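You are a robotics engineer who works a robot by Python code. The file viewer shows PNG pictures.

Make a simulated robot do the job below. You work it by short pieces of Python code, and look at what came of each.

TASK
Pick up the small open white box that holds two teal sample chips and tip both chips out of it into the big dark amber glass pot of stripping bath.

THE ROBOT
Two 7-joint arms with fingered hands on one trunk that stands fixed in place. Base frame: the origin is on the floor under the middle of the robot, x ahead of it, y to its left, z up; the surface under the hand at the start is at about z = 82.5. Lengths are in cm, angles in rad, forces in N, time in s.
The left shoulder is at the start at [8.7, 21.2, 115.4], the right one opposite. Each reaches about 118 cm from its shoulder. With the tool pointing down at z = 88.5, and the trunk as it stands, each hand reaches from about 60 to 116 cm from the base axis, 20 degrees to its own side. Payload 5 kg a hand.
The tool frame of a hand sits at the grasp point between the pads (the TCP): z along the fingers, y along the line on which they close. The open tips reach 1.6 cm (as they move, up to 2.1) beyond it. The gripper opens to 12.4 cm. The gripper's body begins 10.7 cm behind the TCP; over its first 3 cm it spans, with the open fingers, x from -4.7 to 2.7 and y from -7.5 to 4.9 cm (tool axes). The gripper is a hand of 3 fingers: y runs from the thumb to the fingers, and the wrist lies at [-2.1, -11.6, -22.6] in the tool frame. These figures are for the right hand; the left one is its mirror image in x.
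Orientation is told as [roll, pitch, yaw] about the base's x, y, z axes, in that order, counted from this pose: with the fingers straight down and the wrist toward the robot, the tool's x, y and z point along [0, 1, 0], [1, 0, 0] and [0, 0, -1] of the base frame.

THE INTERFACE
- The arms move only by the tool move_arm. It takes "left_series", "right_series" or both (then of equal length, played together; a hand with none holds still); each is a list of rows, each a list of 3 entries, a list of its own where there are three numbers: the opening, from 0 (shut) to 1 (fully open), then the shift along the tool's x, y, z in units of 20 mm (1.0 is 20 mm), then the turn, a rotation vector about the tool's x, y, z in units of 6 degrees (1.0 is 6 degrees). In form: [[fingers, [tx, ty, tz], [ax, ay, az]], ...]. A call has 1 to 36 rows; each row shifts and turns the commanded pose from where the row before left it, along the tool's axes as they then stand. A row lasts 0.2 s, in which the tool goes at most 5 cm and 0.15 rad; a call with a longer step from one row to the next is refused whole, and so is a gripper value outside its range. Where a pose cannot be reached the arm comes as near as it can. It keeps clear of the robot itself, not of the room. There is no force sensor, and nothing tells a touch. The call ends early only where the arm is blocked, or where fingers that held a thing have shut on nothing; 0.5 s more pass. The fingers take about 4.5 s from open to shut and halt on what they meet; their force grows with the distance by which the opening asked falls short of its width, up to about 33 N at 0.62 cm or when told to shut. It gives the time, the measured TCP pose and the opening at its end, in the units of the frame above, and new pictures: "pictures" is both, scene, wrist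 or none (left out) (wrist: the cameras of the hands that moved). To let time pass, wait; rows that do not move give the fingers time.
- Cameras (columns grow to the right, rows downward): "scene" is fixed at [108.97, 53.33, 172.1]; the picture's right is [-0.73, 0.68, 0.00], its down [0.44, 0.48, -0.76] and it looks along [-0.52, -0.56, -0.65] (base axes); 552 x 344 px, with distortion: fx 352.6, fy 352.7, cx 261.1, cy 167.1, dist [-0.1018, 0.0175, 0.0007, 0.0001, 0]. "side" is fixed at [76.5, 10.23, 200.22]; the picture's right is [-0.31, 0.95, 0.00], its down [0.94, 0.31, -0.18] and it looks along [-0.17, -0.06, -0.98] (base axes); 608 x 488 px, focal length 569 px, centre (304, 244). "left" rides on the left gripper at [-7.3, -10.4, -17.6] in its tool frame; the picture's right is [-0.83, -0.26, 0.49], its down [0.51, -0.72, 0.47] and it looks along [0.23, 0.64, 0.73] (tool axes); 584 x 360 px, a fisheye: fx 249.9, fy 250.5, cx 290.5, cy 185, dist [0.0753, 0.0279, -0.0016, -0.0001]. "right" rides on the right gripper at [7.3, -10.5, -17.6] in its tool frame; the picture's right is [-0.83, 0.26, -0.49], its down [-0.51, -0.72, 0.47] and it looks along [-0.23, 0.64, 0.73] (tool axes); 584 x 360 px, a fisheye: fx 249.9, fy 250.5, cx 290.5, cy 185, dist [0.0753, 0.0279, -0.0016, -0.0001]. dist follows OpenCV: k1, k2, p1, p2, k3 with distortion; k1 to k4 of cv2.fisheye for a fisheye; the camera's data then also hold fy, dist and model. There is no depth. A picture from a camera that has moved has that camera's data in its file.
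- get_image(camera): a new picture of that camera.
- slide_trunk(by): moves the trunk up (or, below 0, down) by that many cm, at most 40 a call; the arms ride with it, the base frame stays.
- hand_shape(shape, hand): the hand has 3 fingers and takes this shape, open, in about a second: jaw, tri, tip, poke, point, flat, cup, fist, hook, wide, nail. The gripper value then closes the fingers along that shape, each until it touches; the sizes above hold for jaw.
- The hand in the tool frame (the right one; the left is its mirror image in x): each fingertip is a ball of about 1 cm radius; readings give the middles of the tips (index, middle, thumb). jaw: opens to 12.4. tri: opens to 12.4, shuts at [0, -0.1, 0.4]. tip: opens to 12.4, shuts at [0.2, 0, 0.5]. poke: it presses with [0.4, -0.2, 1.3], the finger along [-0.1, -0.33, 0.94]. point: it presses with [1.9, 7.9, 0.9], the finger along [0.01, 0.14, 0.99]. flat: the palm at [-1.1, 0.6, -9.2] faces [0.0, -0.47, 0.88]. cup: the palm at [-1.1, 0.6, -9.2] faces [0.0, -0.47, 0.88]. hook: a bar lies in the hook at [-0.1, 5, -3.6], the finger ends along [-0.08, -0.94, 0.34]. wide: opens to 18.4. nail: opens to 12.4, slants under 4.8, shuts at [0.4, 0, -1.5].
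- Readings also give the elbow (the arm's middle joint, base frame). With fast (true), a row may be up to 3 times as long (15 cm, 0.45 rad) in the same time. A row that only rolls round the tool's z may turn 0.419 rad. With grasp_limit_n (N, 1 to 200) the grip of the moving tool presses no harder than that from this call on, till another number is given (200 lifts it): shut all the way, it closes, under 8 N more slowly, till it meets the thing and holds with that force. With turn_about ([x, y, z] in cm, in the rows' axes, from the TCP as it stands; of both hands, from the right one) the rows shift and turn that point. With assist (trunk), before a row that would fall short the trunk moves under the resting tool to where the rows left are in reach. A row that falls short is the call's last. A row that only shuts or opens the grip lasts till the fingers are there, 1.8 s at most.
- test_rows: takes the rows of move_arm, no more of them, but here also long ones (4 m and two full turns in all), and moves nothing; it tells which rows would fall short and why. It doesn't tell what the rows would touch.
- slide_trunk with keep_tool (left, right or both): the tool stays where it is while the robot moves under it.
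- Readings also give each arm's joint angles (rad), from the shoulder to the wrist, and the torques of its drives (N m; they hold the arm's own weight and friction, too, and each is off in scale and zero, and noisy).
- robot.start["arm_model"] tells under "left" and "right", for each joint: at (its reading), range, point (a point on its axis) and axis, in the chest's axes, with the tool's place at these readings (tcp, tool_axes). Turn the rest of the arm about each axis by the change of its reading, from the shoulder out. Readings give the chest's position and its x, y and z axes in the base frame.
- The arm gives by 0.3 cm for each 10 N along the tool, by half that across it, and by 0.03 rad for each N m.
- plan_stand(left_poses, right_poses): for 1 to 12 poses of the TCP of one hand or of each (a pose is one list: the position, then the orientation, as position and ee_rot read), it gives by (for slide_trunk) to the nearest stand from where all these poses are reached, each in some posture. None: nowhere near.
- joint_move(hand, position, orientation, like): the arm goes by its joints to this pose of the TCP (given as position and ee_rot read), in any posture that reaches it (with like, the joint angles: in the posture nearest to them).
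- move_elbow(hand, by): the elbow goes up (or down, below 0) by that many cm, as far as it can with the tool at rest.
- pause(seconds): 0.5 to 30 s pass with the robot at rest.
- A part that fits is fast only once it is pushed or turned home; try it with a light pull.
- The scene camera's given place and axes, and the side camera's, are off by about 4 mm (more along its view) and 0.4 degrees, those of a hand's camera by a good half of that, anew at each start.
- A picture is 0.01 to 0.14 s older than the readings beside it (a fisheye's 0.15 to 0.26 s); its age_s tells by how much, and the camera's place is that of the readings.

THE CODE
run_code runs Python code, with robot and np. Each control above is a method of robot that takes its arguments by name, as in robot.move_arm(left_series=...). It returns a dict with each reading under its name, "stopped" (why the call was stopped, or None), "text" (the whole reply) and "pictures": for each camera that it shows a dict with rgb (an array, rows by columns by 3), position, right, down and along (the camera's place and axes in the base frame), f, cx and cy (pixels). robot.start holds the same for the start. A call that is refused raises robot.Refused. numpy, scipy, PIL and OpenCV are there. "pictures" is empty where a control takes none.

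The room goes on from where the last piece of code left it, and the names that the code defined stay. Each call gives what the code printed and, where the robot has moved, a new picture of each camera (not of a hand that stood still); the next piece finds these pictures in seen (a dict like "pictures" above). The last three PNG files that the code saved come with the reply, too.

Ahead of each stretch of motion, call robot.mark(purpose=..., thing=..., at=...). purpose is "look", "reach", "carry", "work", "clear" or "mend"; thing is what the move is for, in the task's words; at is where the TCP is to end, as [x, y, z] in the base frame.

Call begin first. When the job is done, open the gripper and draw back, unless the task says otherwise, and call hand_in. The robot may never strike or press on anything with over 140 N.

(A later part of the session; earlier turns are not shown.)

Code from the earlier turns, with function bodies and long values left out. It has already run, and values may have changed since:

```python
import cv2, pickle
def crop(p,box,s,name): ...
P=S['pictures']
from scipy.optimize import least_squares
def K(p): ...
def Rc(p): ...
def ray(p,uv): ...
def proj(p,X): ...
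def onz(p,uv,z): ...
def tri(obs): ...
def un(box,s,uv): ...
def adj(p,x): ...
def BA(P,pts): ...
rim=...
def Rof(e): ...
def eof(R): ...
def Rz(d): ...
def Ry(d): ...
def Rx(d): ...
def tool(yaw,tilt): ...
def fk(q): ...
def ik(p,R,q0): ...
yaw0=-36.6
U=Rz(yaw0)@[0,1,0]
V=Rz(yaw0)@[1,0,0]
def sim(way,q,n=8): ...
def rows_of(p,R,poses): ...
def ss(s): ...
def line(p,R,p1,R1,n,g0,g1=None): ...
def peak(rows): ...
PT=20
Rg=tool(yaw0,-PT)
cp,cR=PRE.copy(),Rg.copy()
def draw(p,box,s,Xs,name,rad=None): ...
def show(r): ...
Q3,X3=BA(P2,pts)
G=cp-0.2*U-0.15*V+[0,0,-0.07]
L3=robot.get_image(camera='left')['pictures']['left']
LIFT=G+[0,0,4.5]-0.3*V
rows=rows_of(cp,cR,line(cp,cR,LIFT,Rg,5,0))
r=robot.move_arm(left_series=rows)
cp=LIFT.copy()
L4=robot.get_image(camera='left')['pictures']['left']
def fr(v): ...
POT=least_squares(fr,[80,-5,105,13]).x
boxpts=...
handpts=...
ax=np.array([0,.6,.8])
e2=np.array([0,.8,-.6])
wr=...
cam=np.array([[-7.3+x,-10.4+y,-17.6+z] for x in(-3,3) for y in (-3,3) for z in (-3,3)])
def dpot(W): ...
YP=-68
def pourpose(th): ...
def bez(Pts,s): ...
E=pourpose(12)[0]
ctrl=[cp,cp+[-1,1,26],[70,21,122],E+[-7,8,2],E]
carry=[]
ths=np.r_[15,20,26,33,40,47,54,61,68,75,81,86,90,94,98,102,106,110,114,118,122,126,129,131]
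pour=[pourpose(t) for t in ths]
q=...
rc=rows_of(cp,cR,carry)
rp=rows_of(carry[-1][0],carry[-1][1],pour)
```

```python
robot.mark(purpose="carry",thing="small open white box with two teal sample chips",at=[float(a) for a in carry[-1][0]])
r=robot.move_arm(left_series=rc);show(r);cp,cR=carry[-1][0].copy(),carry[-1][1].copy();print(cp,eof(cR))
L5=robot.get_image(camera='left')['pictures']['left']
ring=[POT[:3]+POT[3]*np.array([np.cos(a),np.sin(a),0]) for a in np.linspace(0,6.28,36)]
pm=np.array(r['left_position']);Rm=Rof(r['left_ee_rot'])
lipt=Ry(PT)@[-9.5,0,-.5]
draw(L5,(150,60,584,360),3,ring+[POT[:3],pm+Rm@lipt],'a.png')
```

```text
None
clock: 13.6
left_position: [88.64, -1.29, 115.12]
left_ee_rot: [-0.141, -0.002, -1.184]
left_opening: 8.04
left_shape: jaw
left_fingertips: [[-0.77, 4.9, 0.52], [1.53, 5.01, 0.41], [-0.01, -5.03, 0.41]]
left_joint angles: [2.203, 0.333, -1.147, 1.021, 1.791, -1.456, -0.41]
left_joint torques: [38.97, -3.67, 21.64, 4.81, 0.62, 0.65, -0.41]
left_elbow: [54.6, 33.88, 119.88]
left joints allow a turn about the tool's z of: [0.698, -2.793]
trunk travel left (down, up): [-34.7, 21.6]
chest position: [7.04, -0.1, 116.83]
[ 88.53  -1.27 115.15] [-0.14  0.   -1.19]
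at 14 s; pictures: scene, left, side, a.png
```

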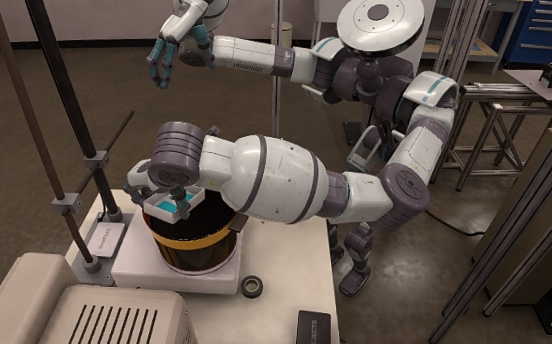

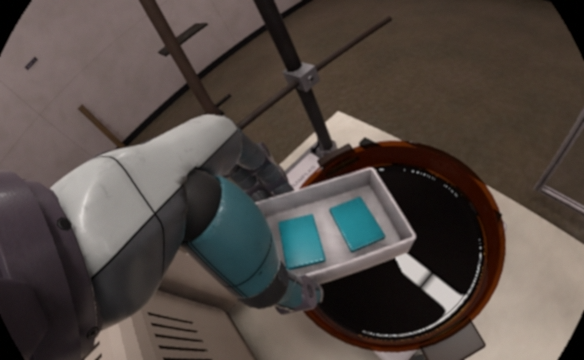

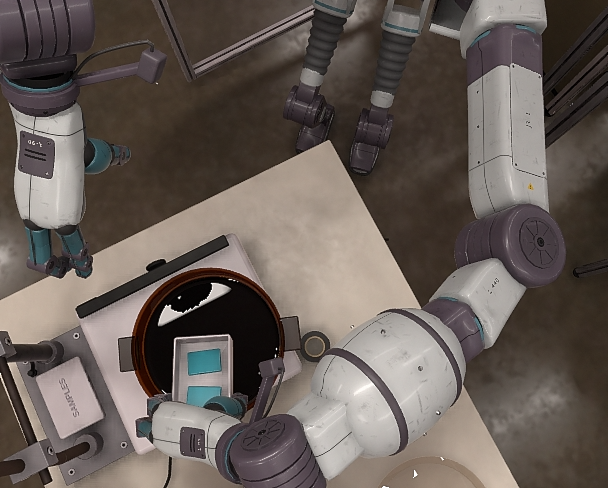

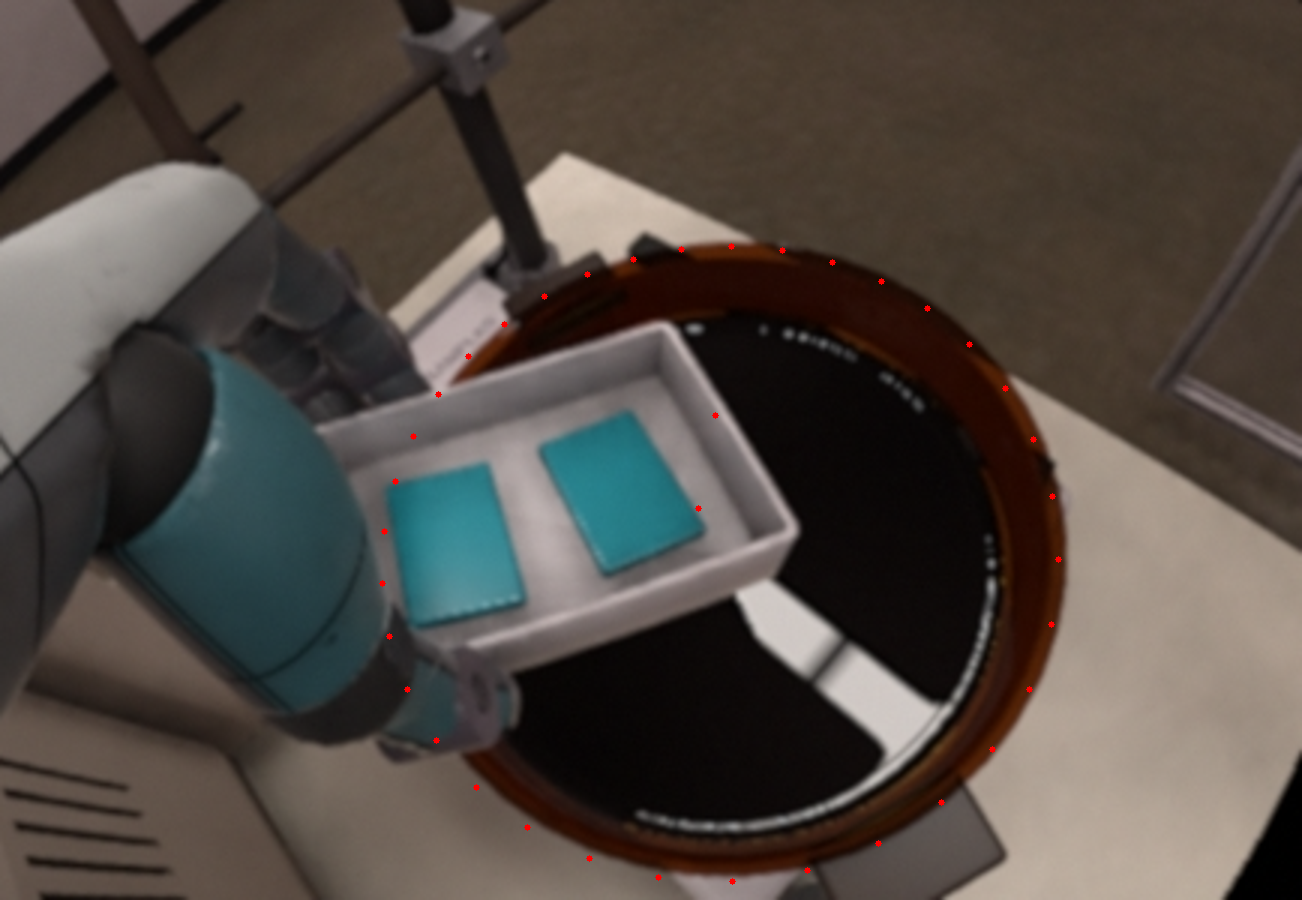

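```python
def pp(th):
    p,R,g=pourpose(th); return p-[0,0,1.0*ss((th-12)/70)],R,g
pour=[pp(t) for t in ths]
robot.mark(purpose="work",thing="tip both teal sample chips into the dark amber glass pot",at=[float(a) for a in pour[-1][0]])
rp=rows_of(cp,cR,pour);print(peak(rp))
r=robot.move_arm(left_series=rp);show(r);cp,cR=pour[-1][0].copy(),pour[-1][1].copy();print(cp,eof(cR))
L6=robot.get_image(camera='left')['pictures']['left']
crop(L6,(150,60,584,360),3,'a.png')
```

```text
(np.float64(0.8870419868228094), np.float64(0.12217304763960328))
None
clock: 18.9
left_position: [75.99, -6.39, 117.81]
left_ee_rot: [1.937, -0.002, -1.185]
left_opening: 8.04
left_shape: jaw
left_fingertips: [[-0.77, 4.9, 0.52], [1.59, 4.99, 0.51], [-0.01, -5.03, 0.41]]
left_joint angles: [2.227, 0.475, -1.756, 2.161, -0.333, -1.443, -0.016]
left_joint torques: [29.38, -3.27, 24.41, 1.45, -2.25, -0.57, -0.48]
left_elbow: [52.62, 39.81, 119.21]
left joints allow a turn about the tool's z of: [2.967, -3.665]
trunk travel left (down, up): [-34.7, 21.6]
chest position: [7.04, -0.11, 116.88]
[ 76.08  -6.3  117.94] [ 1.94  0.   -1.19]
at 19 s; pictures: scene, left, side, a.png
```

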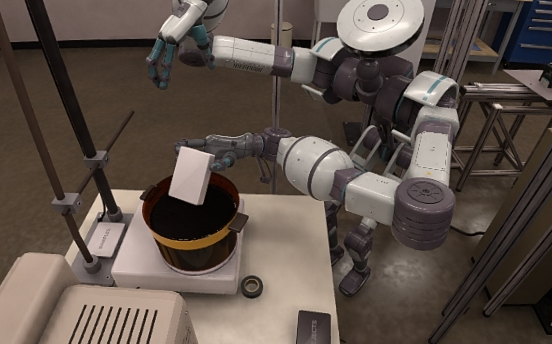

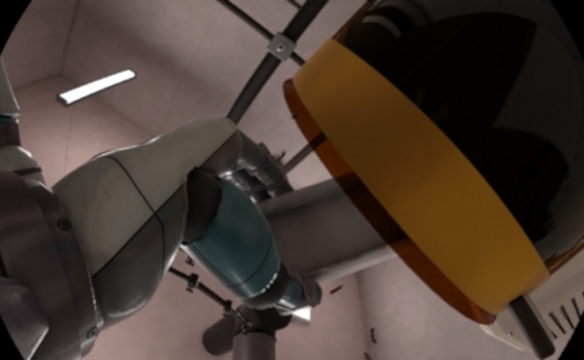

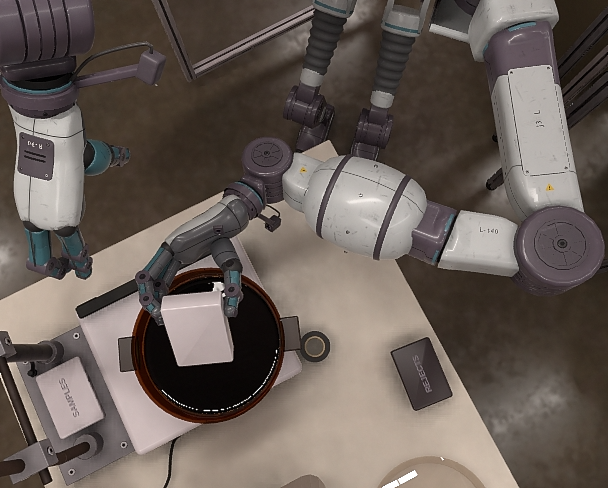

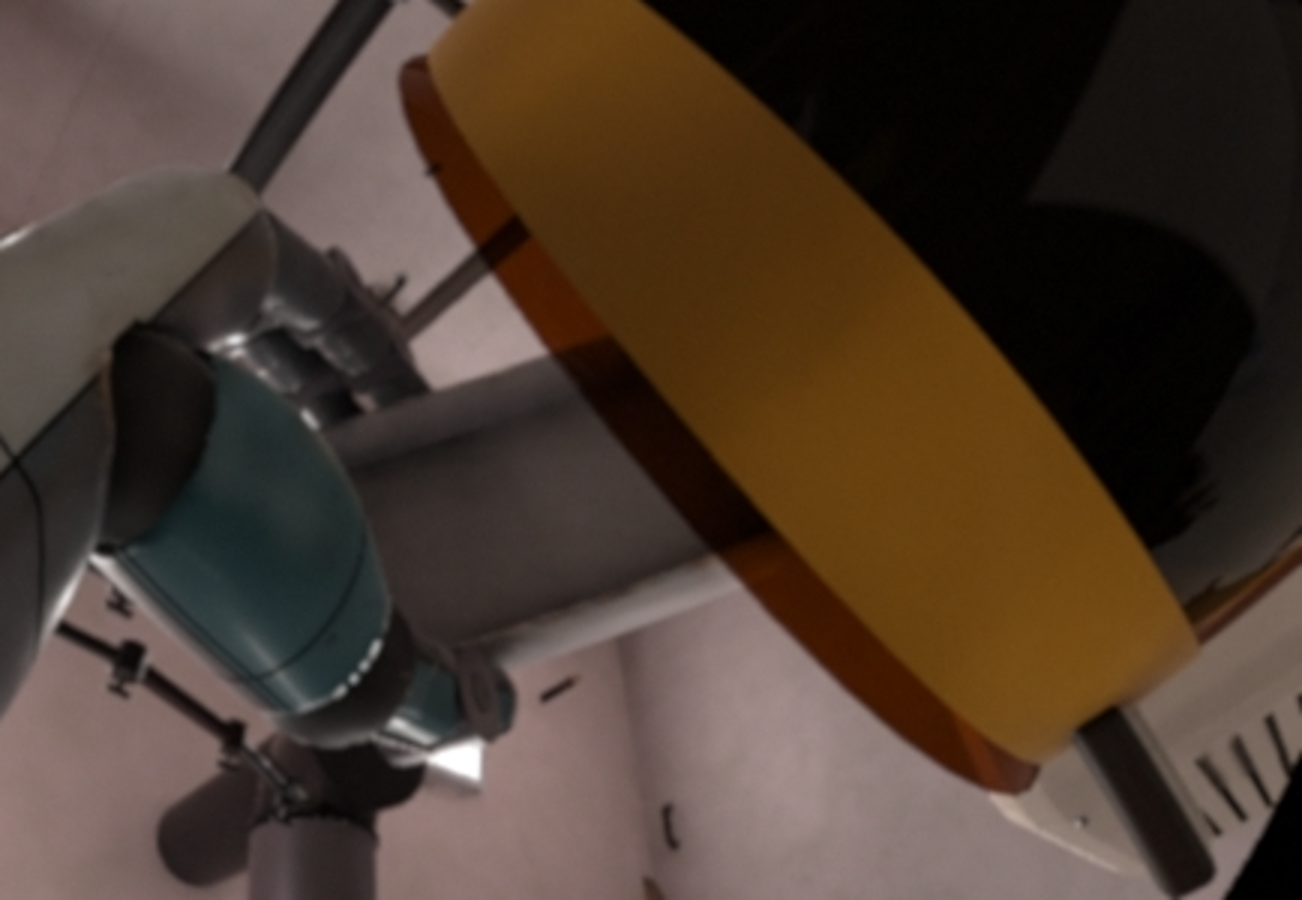

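```python
R6=robot.get_image(camera='right')['pictures']['right']
crop(R6,(80,110,280,290),5,'a.png')
crop(seen['scene'],(120,125,280,295),6,'b.png')
```

```text
at 19 s; pictures: a.png, b.png
```

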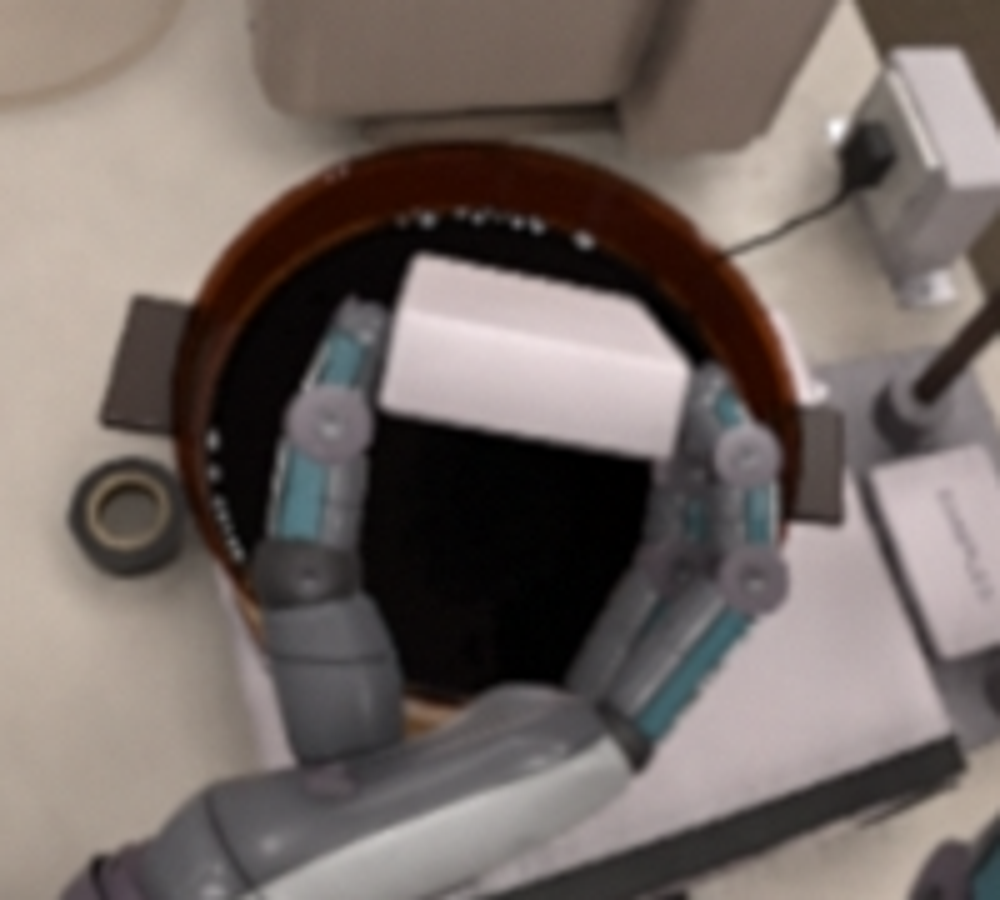

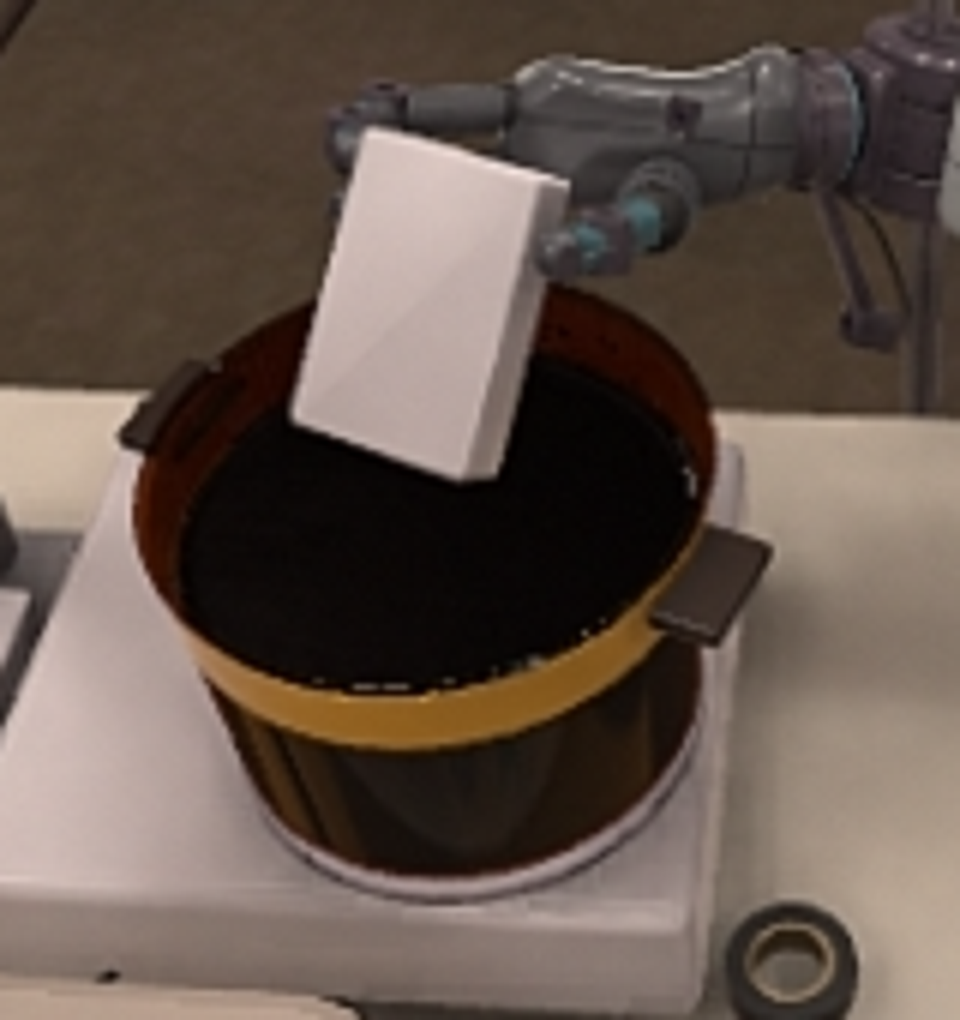

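```python
B1=np.array([78.0,-1.5,121.0])
back1=[(bez([cp,cp+[1,0.8,3],B1],ss(s)),tool(YP+4*ss(s)**2,131+(55-131)*(0.5*ss(s)+0.5*s)-PT),0) for s in np.linspace(0,1,13)[1:]]
for i,(p,R,g) in enumerate(back1): print(i,p,['%.1f'%dpot(p+A@R.T) for A in (boxpts,handpts,wr,cam)],p+R@lipt)
rb=rows_of(cp,cR,back1);print(peak(rb))
assert min(dpot(p+A@R.T) for p,R,g in back1 for A in (boxpts,handpts,wr,cam))>3
robot.mark(purpose="carry",thing="small open white box, back to its place",at=[float(a) for a in G])
r=robot.move_arm(left_series=rb);show(r);cp,cR=back1[-1][0].copy(),back1[-1][1].copy();print(cp,eof(cR))
L7=robot.get_image(camera='left')['pictures']['left']
crop(L7,(200,100,480,340),4,'a.png')
```

```text
0 [ 76.12  -6.26 118.06] ['8.3', '4.3', '6.2', '5.5'] [ 81.06  -4.27 110.18]
1 [ 76.23  -6.16 118.37] ['8.2', '5.4', '7.4', '6.5'] [ 80.48  -4.44 110.04]
2 [ 76.39  -5.97 118.81] ['8.0', '6.8', '8.8', '7.6'] [ 79.77  -4.6  110.02]
3 [ 76.59  -5.67 119.3 ] ['7.6', '8.2', '10.5', '8.7'] [ 78.94  -4.71 110.13]
4 [ 76.82  -5.24 119.78] ['7.0', '9.1', '12.4', '10.2'] [ 78.02  -4.74 110.36]
5 [ 77.06  -4.7  120.21] ['6.3', '9.9', '14.2', '12.0'] [ 77.06  -4.7  110.69]
6 [ 77.3   -4.05 120.54] ['5.7', '10.4', '16.1', '13.9'] [ 76.1   -4.58 111.12]
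7 [ 77.52  -3.36 120.77] ['5.3', '10.5', '17.7', '15.8'] [ 75.2  -4.4 111.6]
8 [ 77.71  -2.67 120.91] ['5.1', '10.5', '19.0', '17.5'] [ 74.4   -4.21 112.13]
9 [ 77.86  -2.07 120.98] ['5.0', '10.5', '20.1', '18.9'] [ 73.72  -4.05 112.64]
10 [ 77.96  -1.66 121.  ] ['4.8', '10.5', '20.9', '20.1'] [ 73.16  -3.98 113.12]
11 [ 78.   -1.5 121. ] ['4.8', '10.5', '21.4', '21.0'] [ 72.73  -4.07 113.5 ]
(np.float64(0.7673502533420974), np.float64(0.13774686407816367))
None
clock: 21.8
left_position: [78.06, -1.4, 120.9]
left_ee_rot: [0.615, 0.003, -1.117]
left_opening: 8.13
left_shape: jaw
left_fingertips: [[-0.77, 4.9, 0.52], [1.57, 4.96, 0.42], [-0.01, -5.03, 0.41]]
left_joint angles: [2.293, 0.539, -1.213, 1.82, 1.178, -1.374, -0.04]
left_joint torques: [31.28, -5.33, 24.23, -0.37, -1.33, 0.59, -0.38]
left_elbow: [50.9, 42.69, 123.39]
left joints allow a turn about the tool's z of: [2.094, -1.92]
trunk travel left (down, up): [-34.7, 21.6]
chest position: [7.04, -0.02, 116.56]
[ 78.   -1.5 121. ] [ 0.61  0.   -1.12]
at 22 s; pictures: scene, left, side, a.png
```

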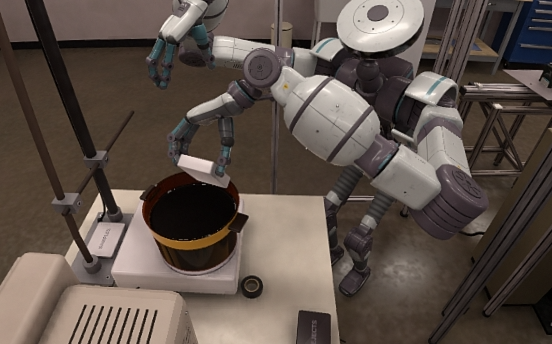

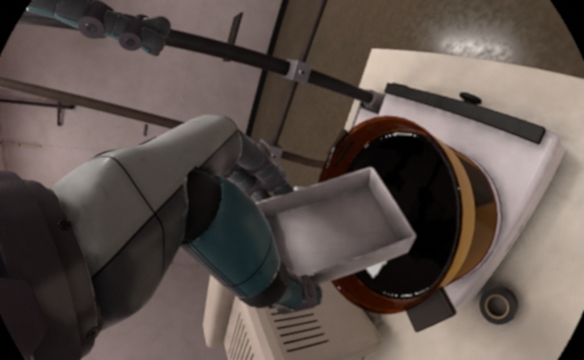

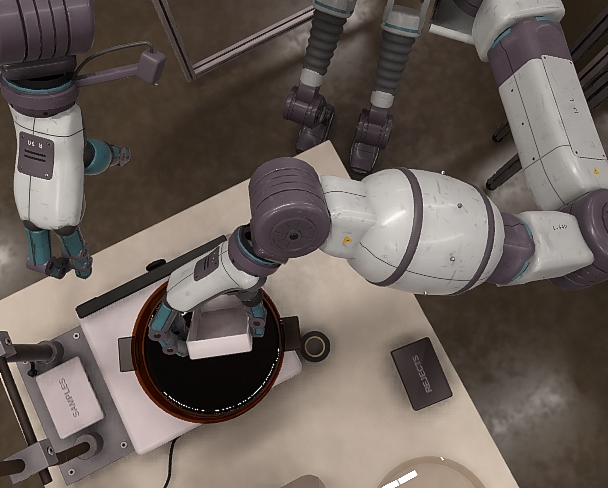

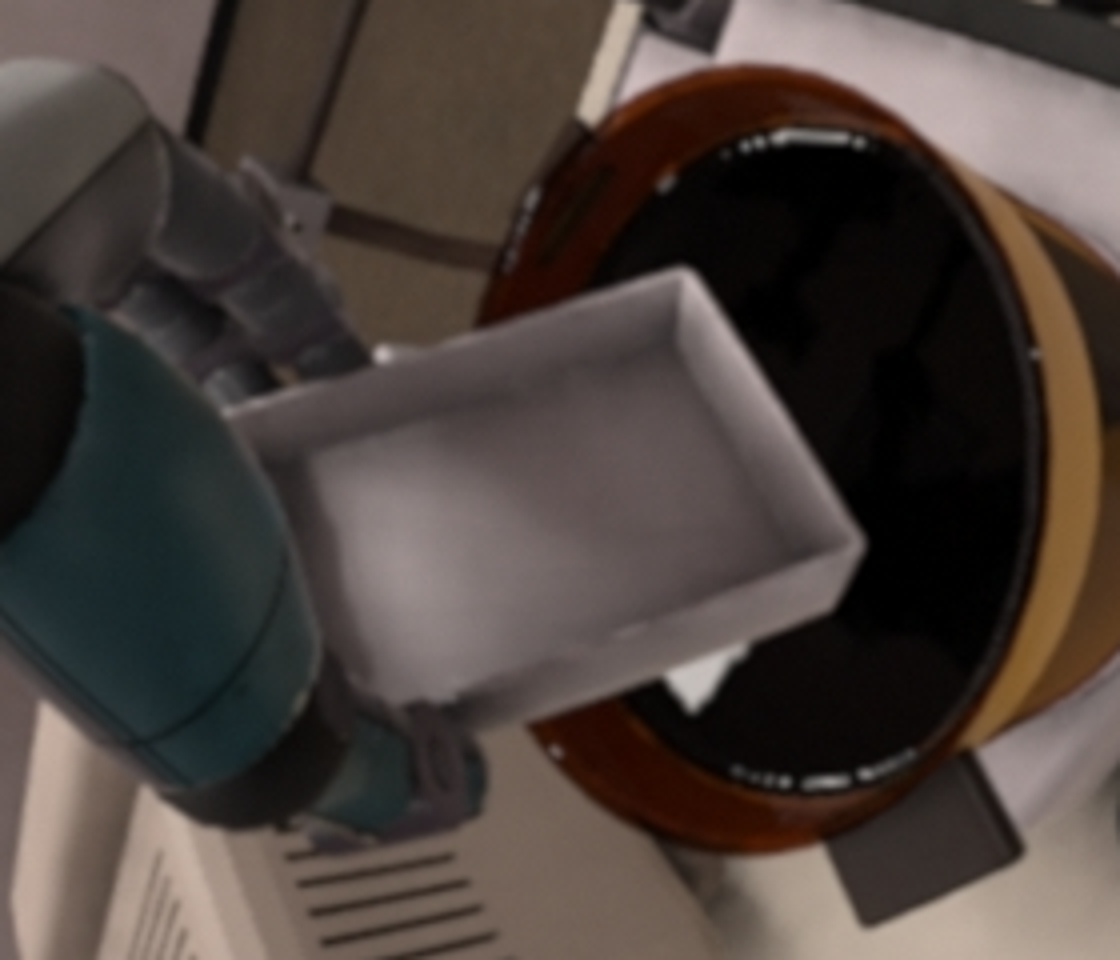

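```python
GP=G-0.2*V
ctrl=[cp,cp+[-5,13,0],[68.5,22.5,121],GP+[-.3,.3,17],GP]
back2=[]
for s in np.linspace(0,1,25)[1:]:
    t=1-(1-ss(s))**1.3
    back2.append((bez(ctrl,t),tool(YP+4+(yaw0-YP-4)*ss(s/.7),55*(1-ss(s/.55))-PT),0))
for i,(p,R,g) in enumerate(back2): print(i,p,['%.1f'%dpot(p+A@R.T) for A in (boxpts,handpts,wr,cam)])
rb=rows_of(cp,cR,back2);print(peak(rb))
assert min(dpot(p+A@R.T) for p,R,g in back2 for A in (boxpts,handpts,wr,cam))>3
robot.mark(purpose="carry",thing="small open white box, back to its place",at=[float(a) for a in GP])
r=robot.move_arm(left_series=rb);show(r);cp,cR=back2[-1][0].copy(),back2[-1][1].copy();print(cp,eof(cR))
L8=robot.get_image(camera='left')['pictures']['left']
crop(L8,(200,100,480,340),4,'a.png')
```

```text
0 [ 77.87  -1.16 121.  ] ['4.6', '10.5', '21.6', '21.3']
1 [ 77.49  -0.18 121.  ] ['4.3', '10.5', '22.0', '22.0']
2 [ 76.9    1.34 120.99] ['4.4', '10.6', '22.7', '23.1']
3 [ 76.14   3.31 120.94] ['4.8', '10.6', '23.5', '24.5']
4 [ 75.25   5.59 120.79] ['5.2', '10.6', '24.4', '26.0']
5 [ 74.29   8.05 120.46] ['5.6', '10.5', '25.3', '27.4']
6 [ 73.31  10.54 119.84] ['5.9', '10.0', '26.1', '28.4']
7 [ 72.38  12.92 118.83] ['6.4', '9.1', '26.7', '29.0']
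8 [ 71.54  15.08 117.34] ['6.9', '7.9', '26.8', '29.1']
9 [ 70.83  16.91 115.33] ['6.9', '6.8', '26.4', '28.6']
10 [ 70.27  18.39 112.81] ['6.1', '5.5', '25.6', '27.7']
11 [ 69.86  19.5  109.85] ['5.7', '4.2', '24.1', '26.4']
12 [ 69.59  20.26 106.56] ['6.0', '4.3', '22.3', '24.8']
13 [ 69.44  20.74 103.11] ['6.8', '4.9', '20.5', '22.8']
14 [69.37 21.   99.64] ['8.6', '5.8', '18.9', '21.0']
15 [69.37 21.11 96.33] ['8.6', '6.6', '17.8', '19.5']
16 [69.39 21.13 93.32] ['8.5', '7.5', '17.1', '18.6']
17 [69.43 21.1  90.7 ] ['8.5', '7.6', '16.9', '18.2']
18 [69.47 21.07 88.54] ['8.4', '7.6', '17.0', '18.1']
19 [69.5  21.03 86.87] ['8.4', '7.6', '17.2', '18.2']
20 [69.53 21.01 85.69] ['8.4', '7.5', '17.5', '18.4']
21 [69.54 21.   84.96] ['8.3', '7.5', '17.7', '18.5']
22 [69.54 20.99 84.62] ['8.3', '7.5', '17.8', '18.6']
23 [69.55 20.99 84.55] ['8.3', '7.5', '17.9', '18.6']
(np.float64(3.494022118934218), np.float64(0.11611994277818062))
None
clock: 26.6
left_position: [69.56, 20.94, 84.62]
left_ee_rot: [-0.347, 0.002, -0.64]
left_opening: 8.16
left_shape: jaw
left_fingertips: [[-0.77, 4.9, 0.52], [1.49, 4.96, 0.37], [-0.01, -5.03, 0.41]]
left_joint angles: [1.627, 1.101, -1.147, 1.88, 1.625, -0.925, 0.112]
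left_joint torques: [22.51, 11.65, 24.11, 4.49, 0.02, 0.58, -0.54]
left_elbow: [30.9, 62.42, 104.36]
left joints allow a turn about the tool's z of: [2.967, -2.793]
trunk travel left (down, up): [-34.7, 21.6]
chest position: [6.92, 0.0, 116.52]
[69.55 20.99 84.55] [-0.35  0.   -0.64]
at 27 s; pictures: scene, left, side, a.png
```

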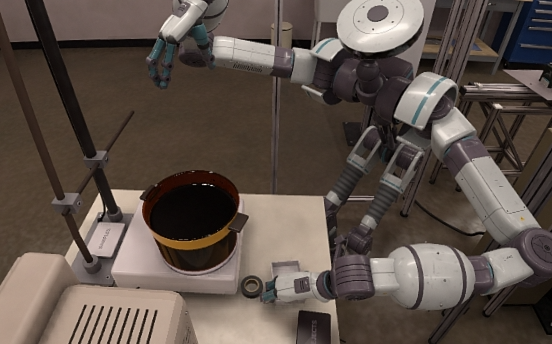

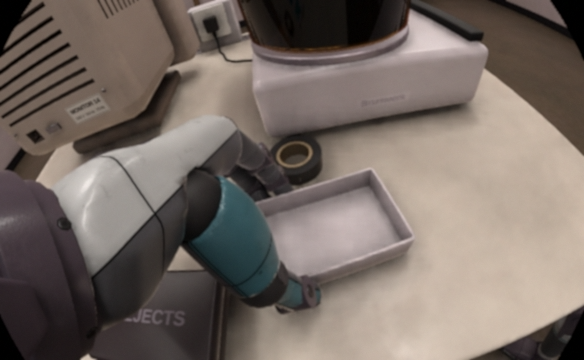

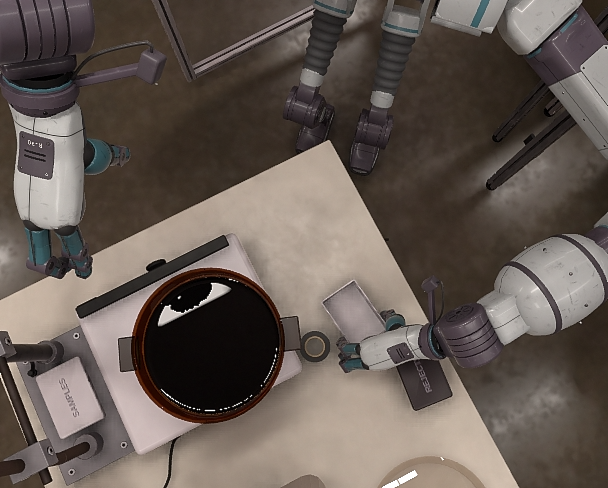

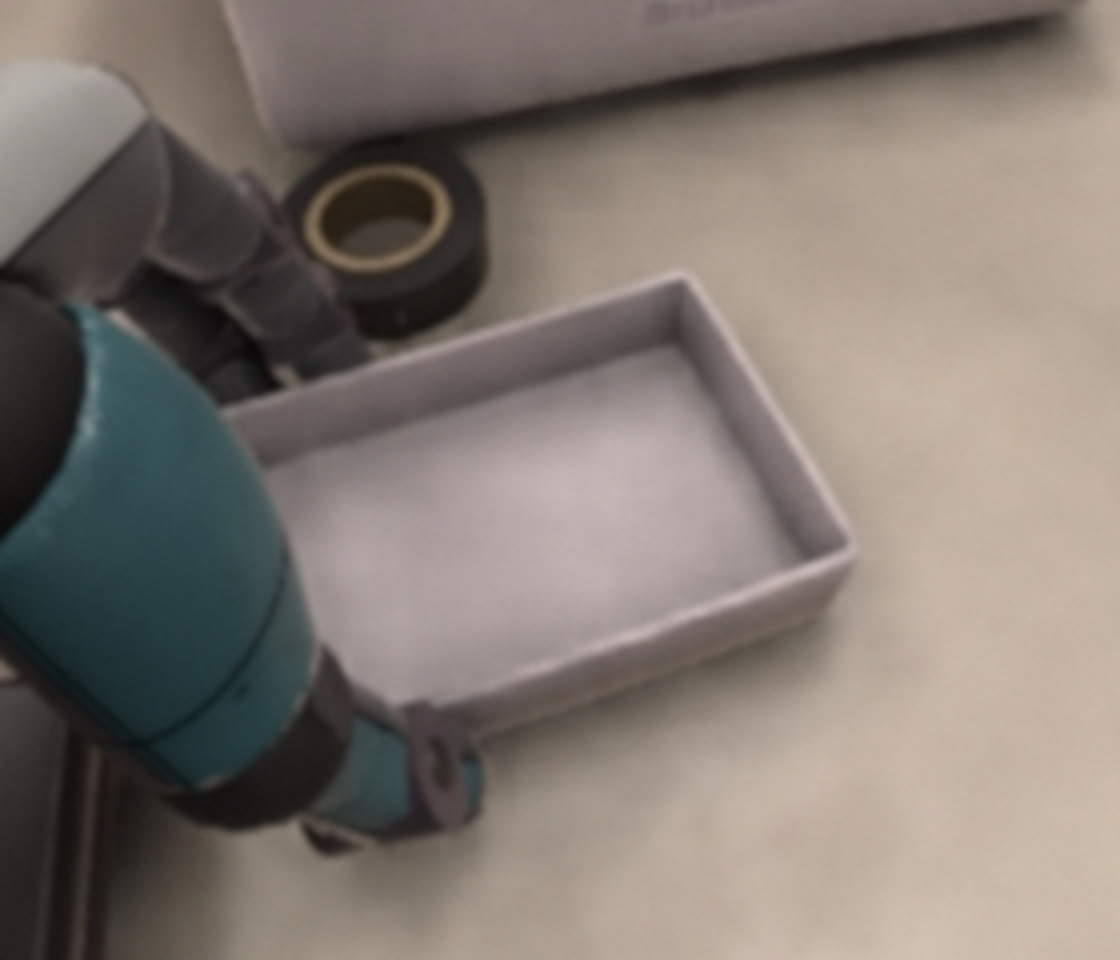

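```python
END=cp+[-5,6,22]
robot.mark(purpose="clear",thing="small open white box",at=[float(a) for a in END])
r=robot.move_arm(left_series=[[.8,[0,0,0],[0,0,0]]]);print(r['left_opening'],r['left_fingertips'])
assert r['left_opening']>9.2
out=[]
for s in np.linspace(0,1,12)[1:]:
    p=bez([cp,cp+[0,0,12],END],ss(s));out.append((p,Rg,.8 if p[2]-cp[2]<5 else 1))
r=robot.move_arm(left_series=rows_of(cp,cR,out));show(r);cp=END.copy()
R9=robot.get_image(camera='right')['pictures']['right'];S9=robot.get_image(camera='side')['pictures']['side'];C9=robot.get_image(camera='scene')['pictures']['scene']
def pair(a,b,box,s,n):
    im=np.hstack([x['rgb'][box[1]:box[3],box[0]:box[2]] for x in (a,b)]);crop(im,(0,0,im.shape[1],im.shape[0]),s,n)
pair(P['right'],R9,(10,100,310,350),2,'a.png');pair(P['side'],S9,(40,200,460,480),2,'b.png');pair(P['scene'],C9,(90,150,340,340),3,'c.png')
```

```text
10.46 [[-0.83, 5.93, 0.47], [1.5, 6.34, 0.44], [-0.05, -6.08, 0.46]]
None
clock: 30.7
left_position: [64.55, 27.06, 106.46]
left_ee_rot: [-0.35, 0.0, -0.64]
left_opening: 12.18
left_shape: jaw
left_fingertips: [[-0.73, 7.19, 0.37], [1.65, 7.09, 0.44], [-0.06, -7.18, 0.19]]
left_joint angles: [1.874, 1.243, -0.988, 1.953, 1.873, -1.232, 0.169]
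left_joint torques: [21.4, 4.94, 23.72, 1.03, 0.31, 0.76, -0.44]
left_elbow: [26.88, 65.38, 112.39]
left joints allow a turn about the tool's z of: [2.793, -3.142]
trunk travel left (down, up): [-34.7, 21.6]
chest position: [7.08, -0.03, 116.41]
at 31 s; pictures: scene, left, side, a.png, b.png, c.png
```

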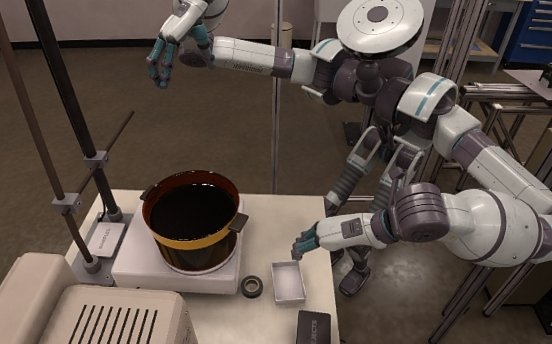

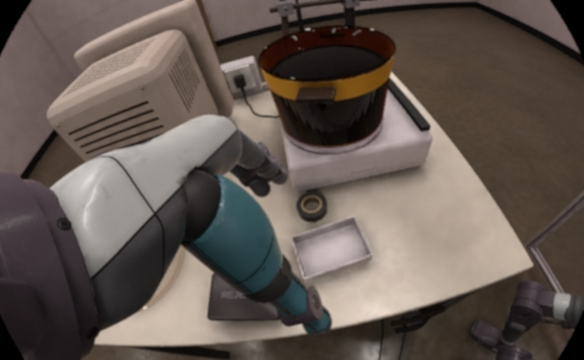

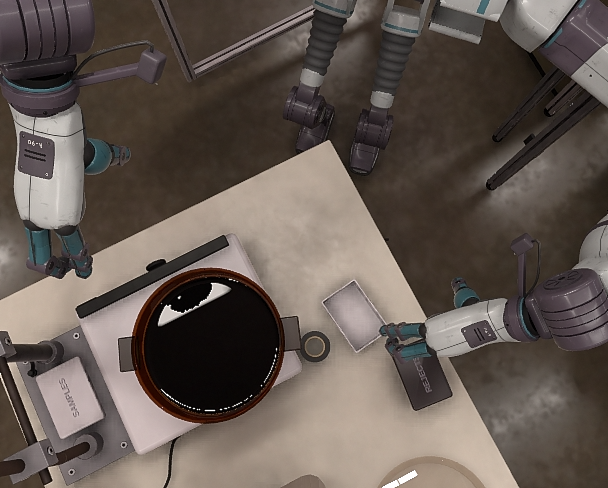

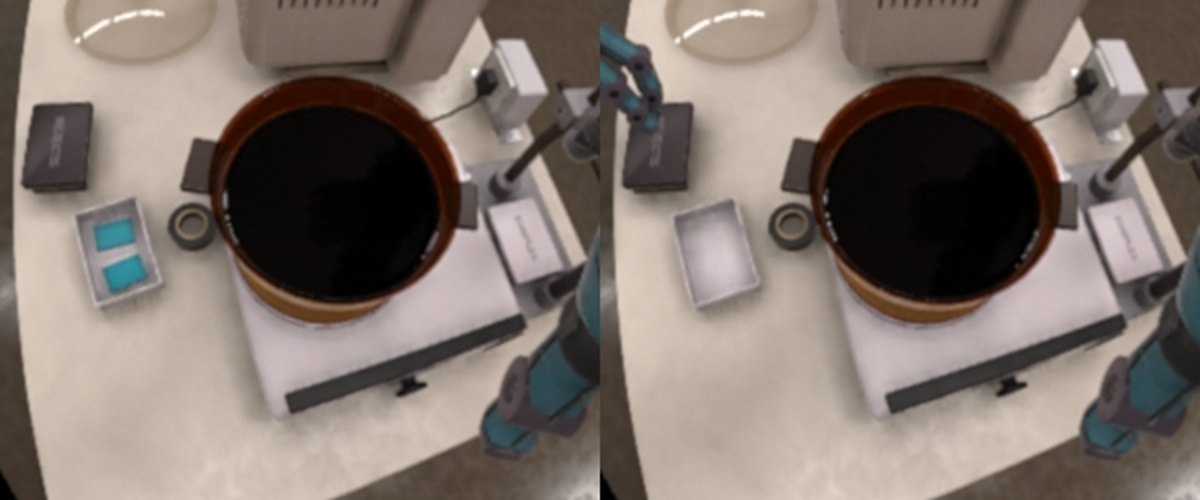

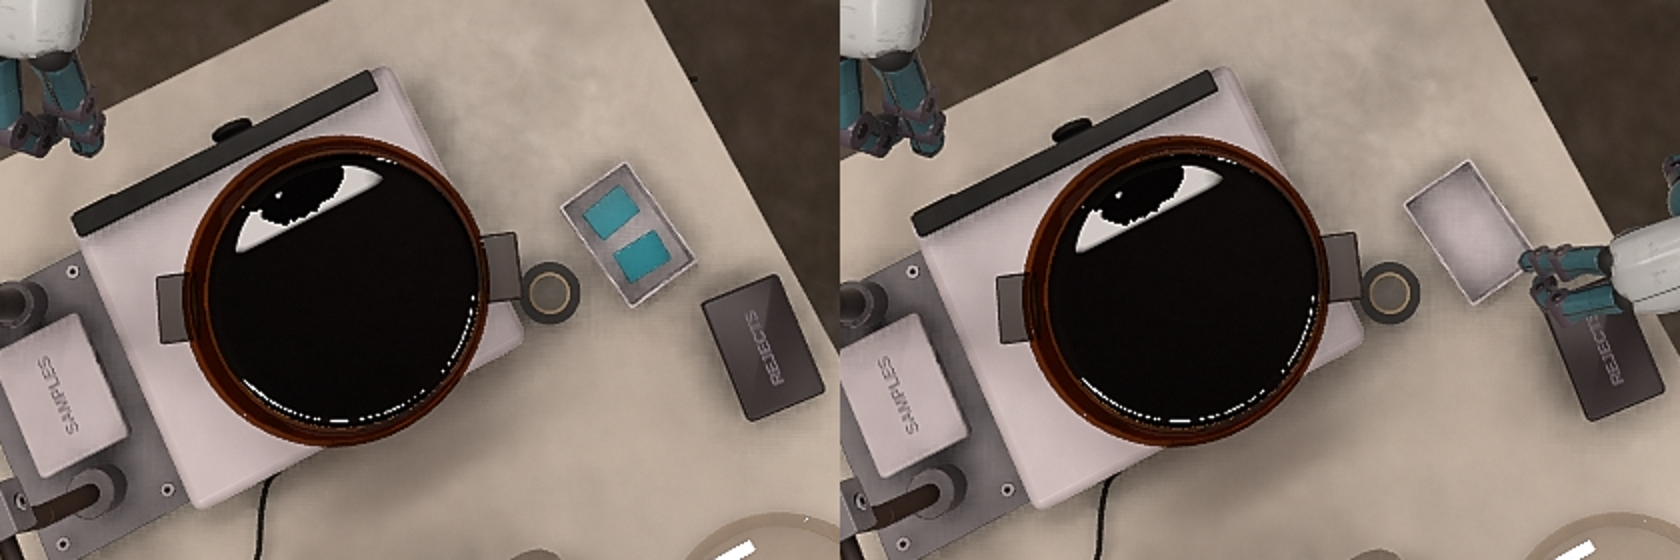

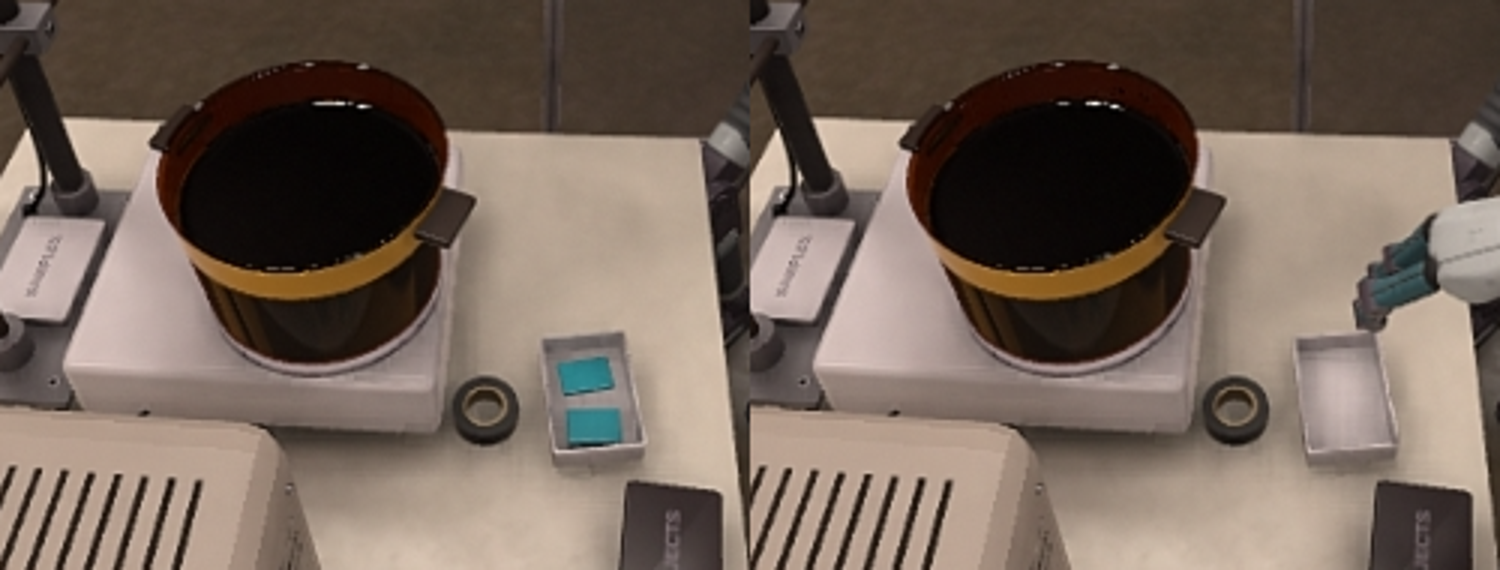

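```python
pair(P['scene'],C9,(165,160,255,215),8,'a.png')
D=[np.clip(cv2.GaussianBlur(np.abs(a['rgb'].astype(float)-b['rgb']),(3,3),0)*5,0,255).astype(np.uint8) for a,b in ((P['scene'],C9),(P['side'],S9))]
crop(D[0],(50,150,350,344),4,'b.png');crop(D[1],(0,130,520,488),2,'c.png')
```

```text
at 31 s; pictures: a.png, b.png, c.png
```

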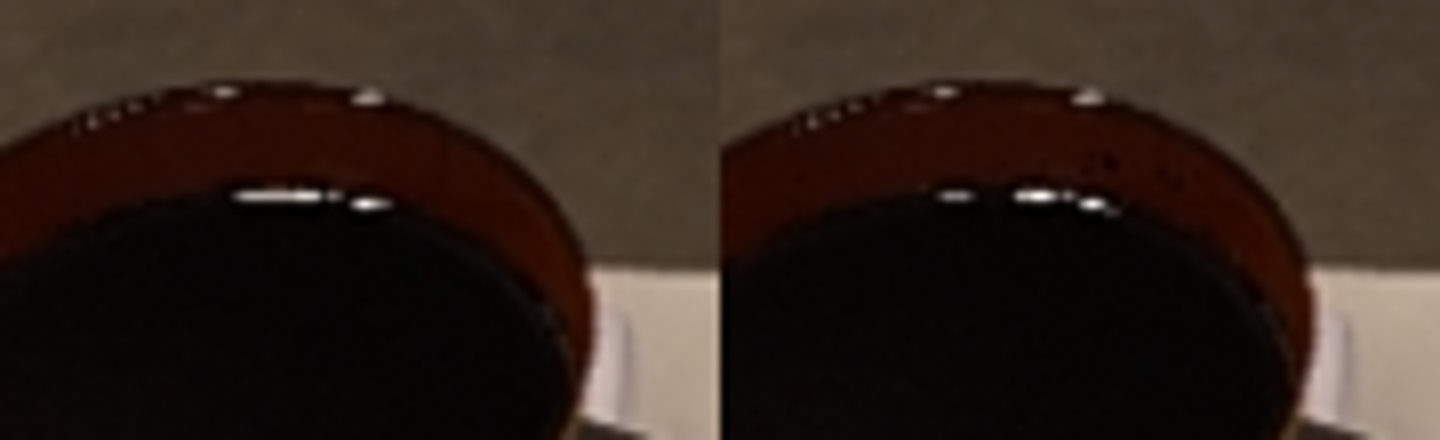

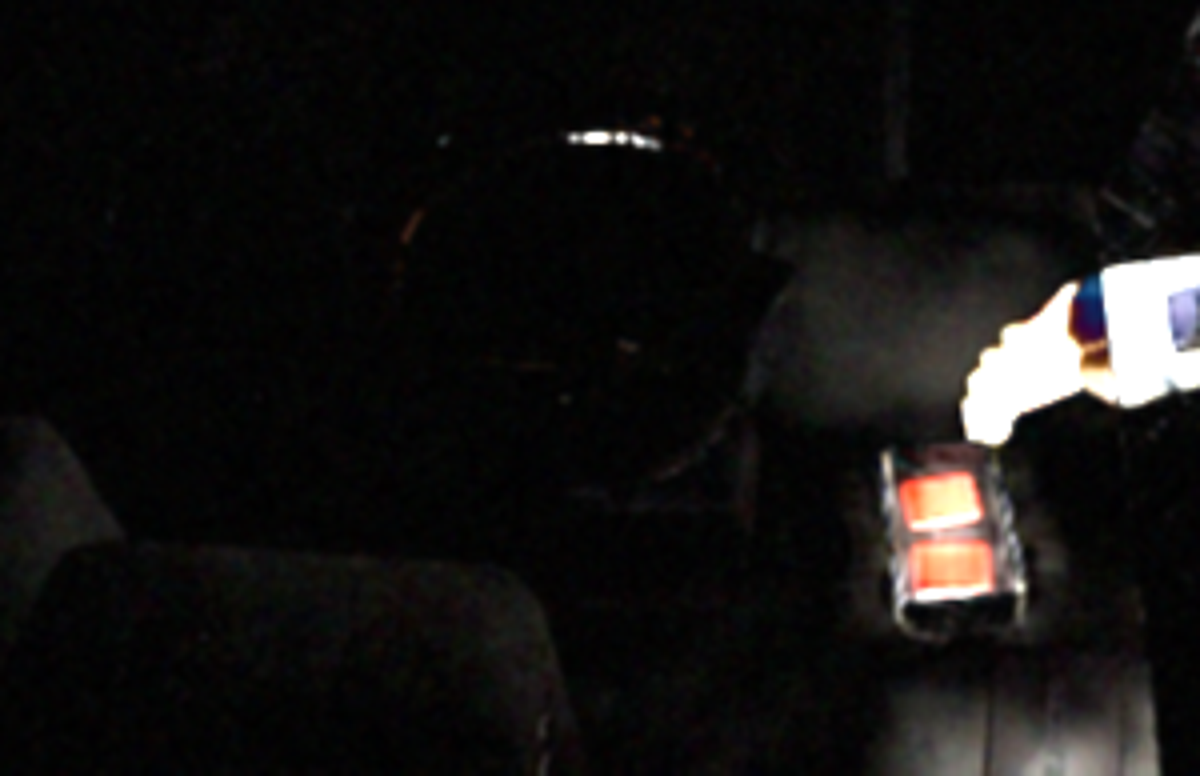

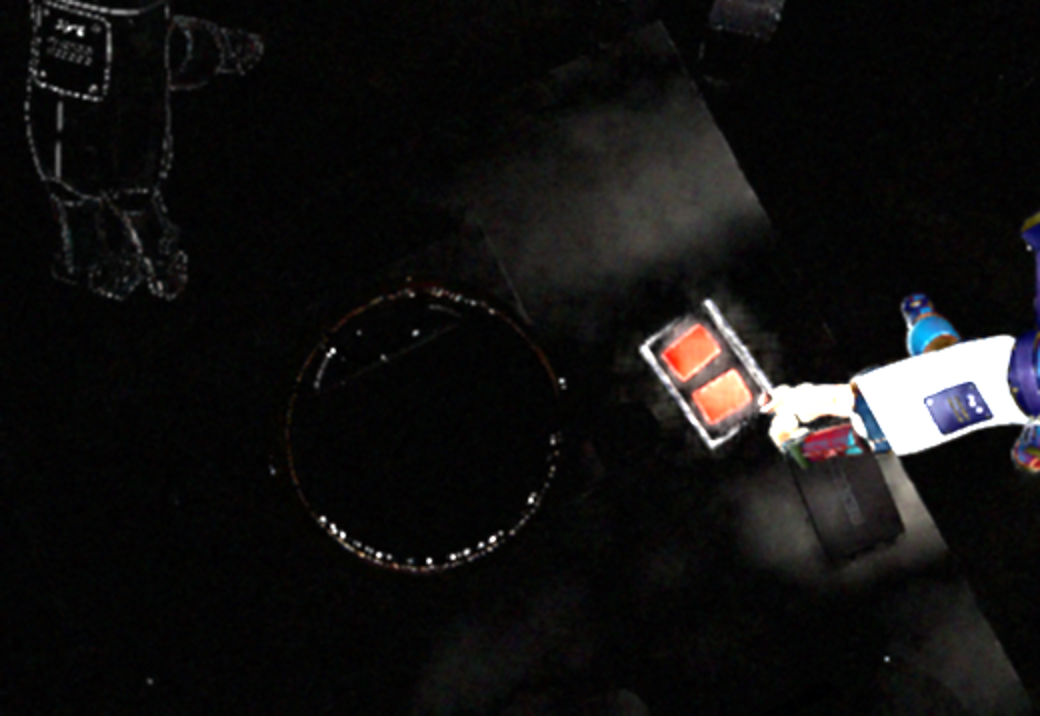

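Request:
hand_in()

```text
Handed in.
```

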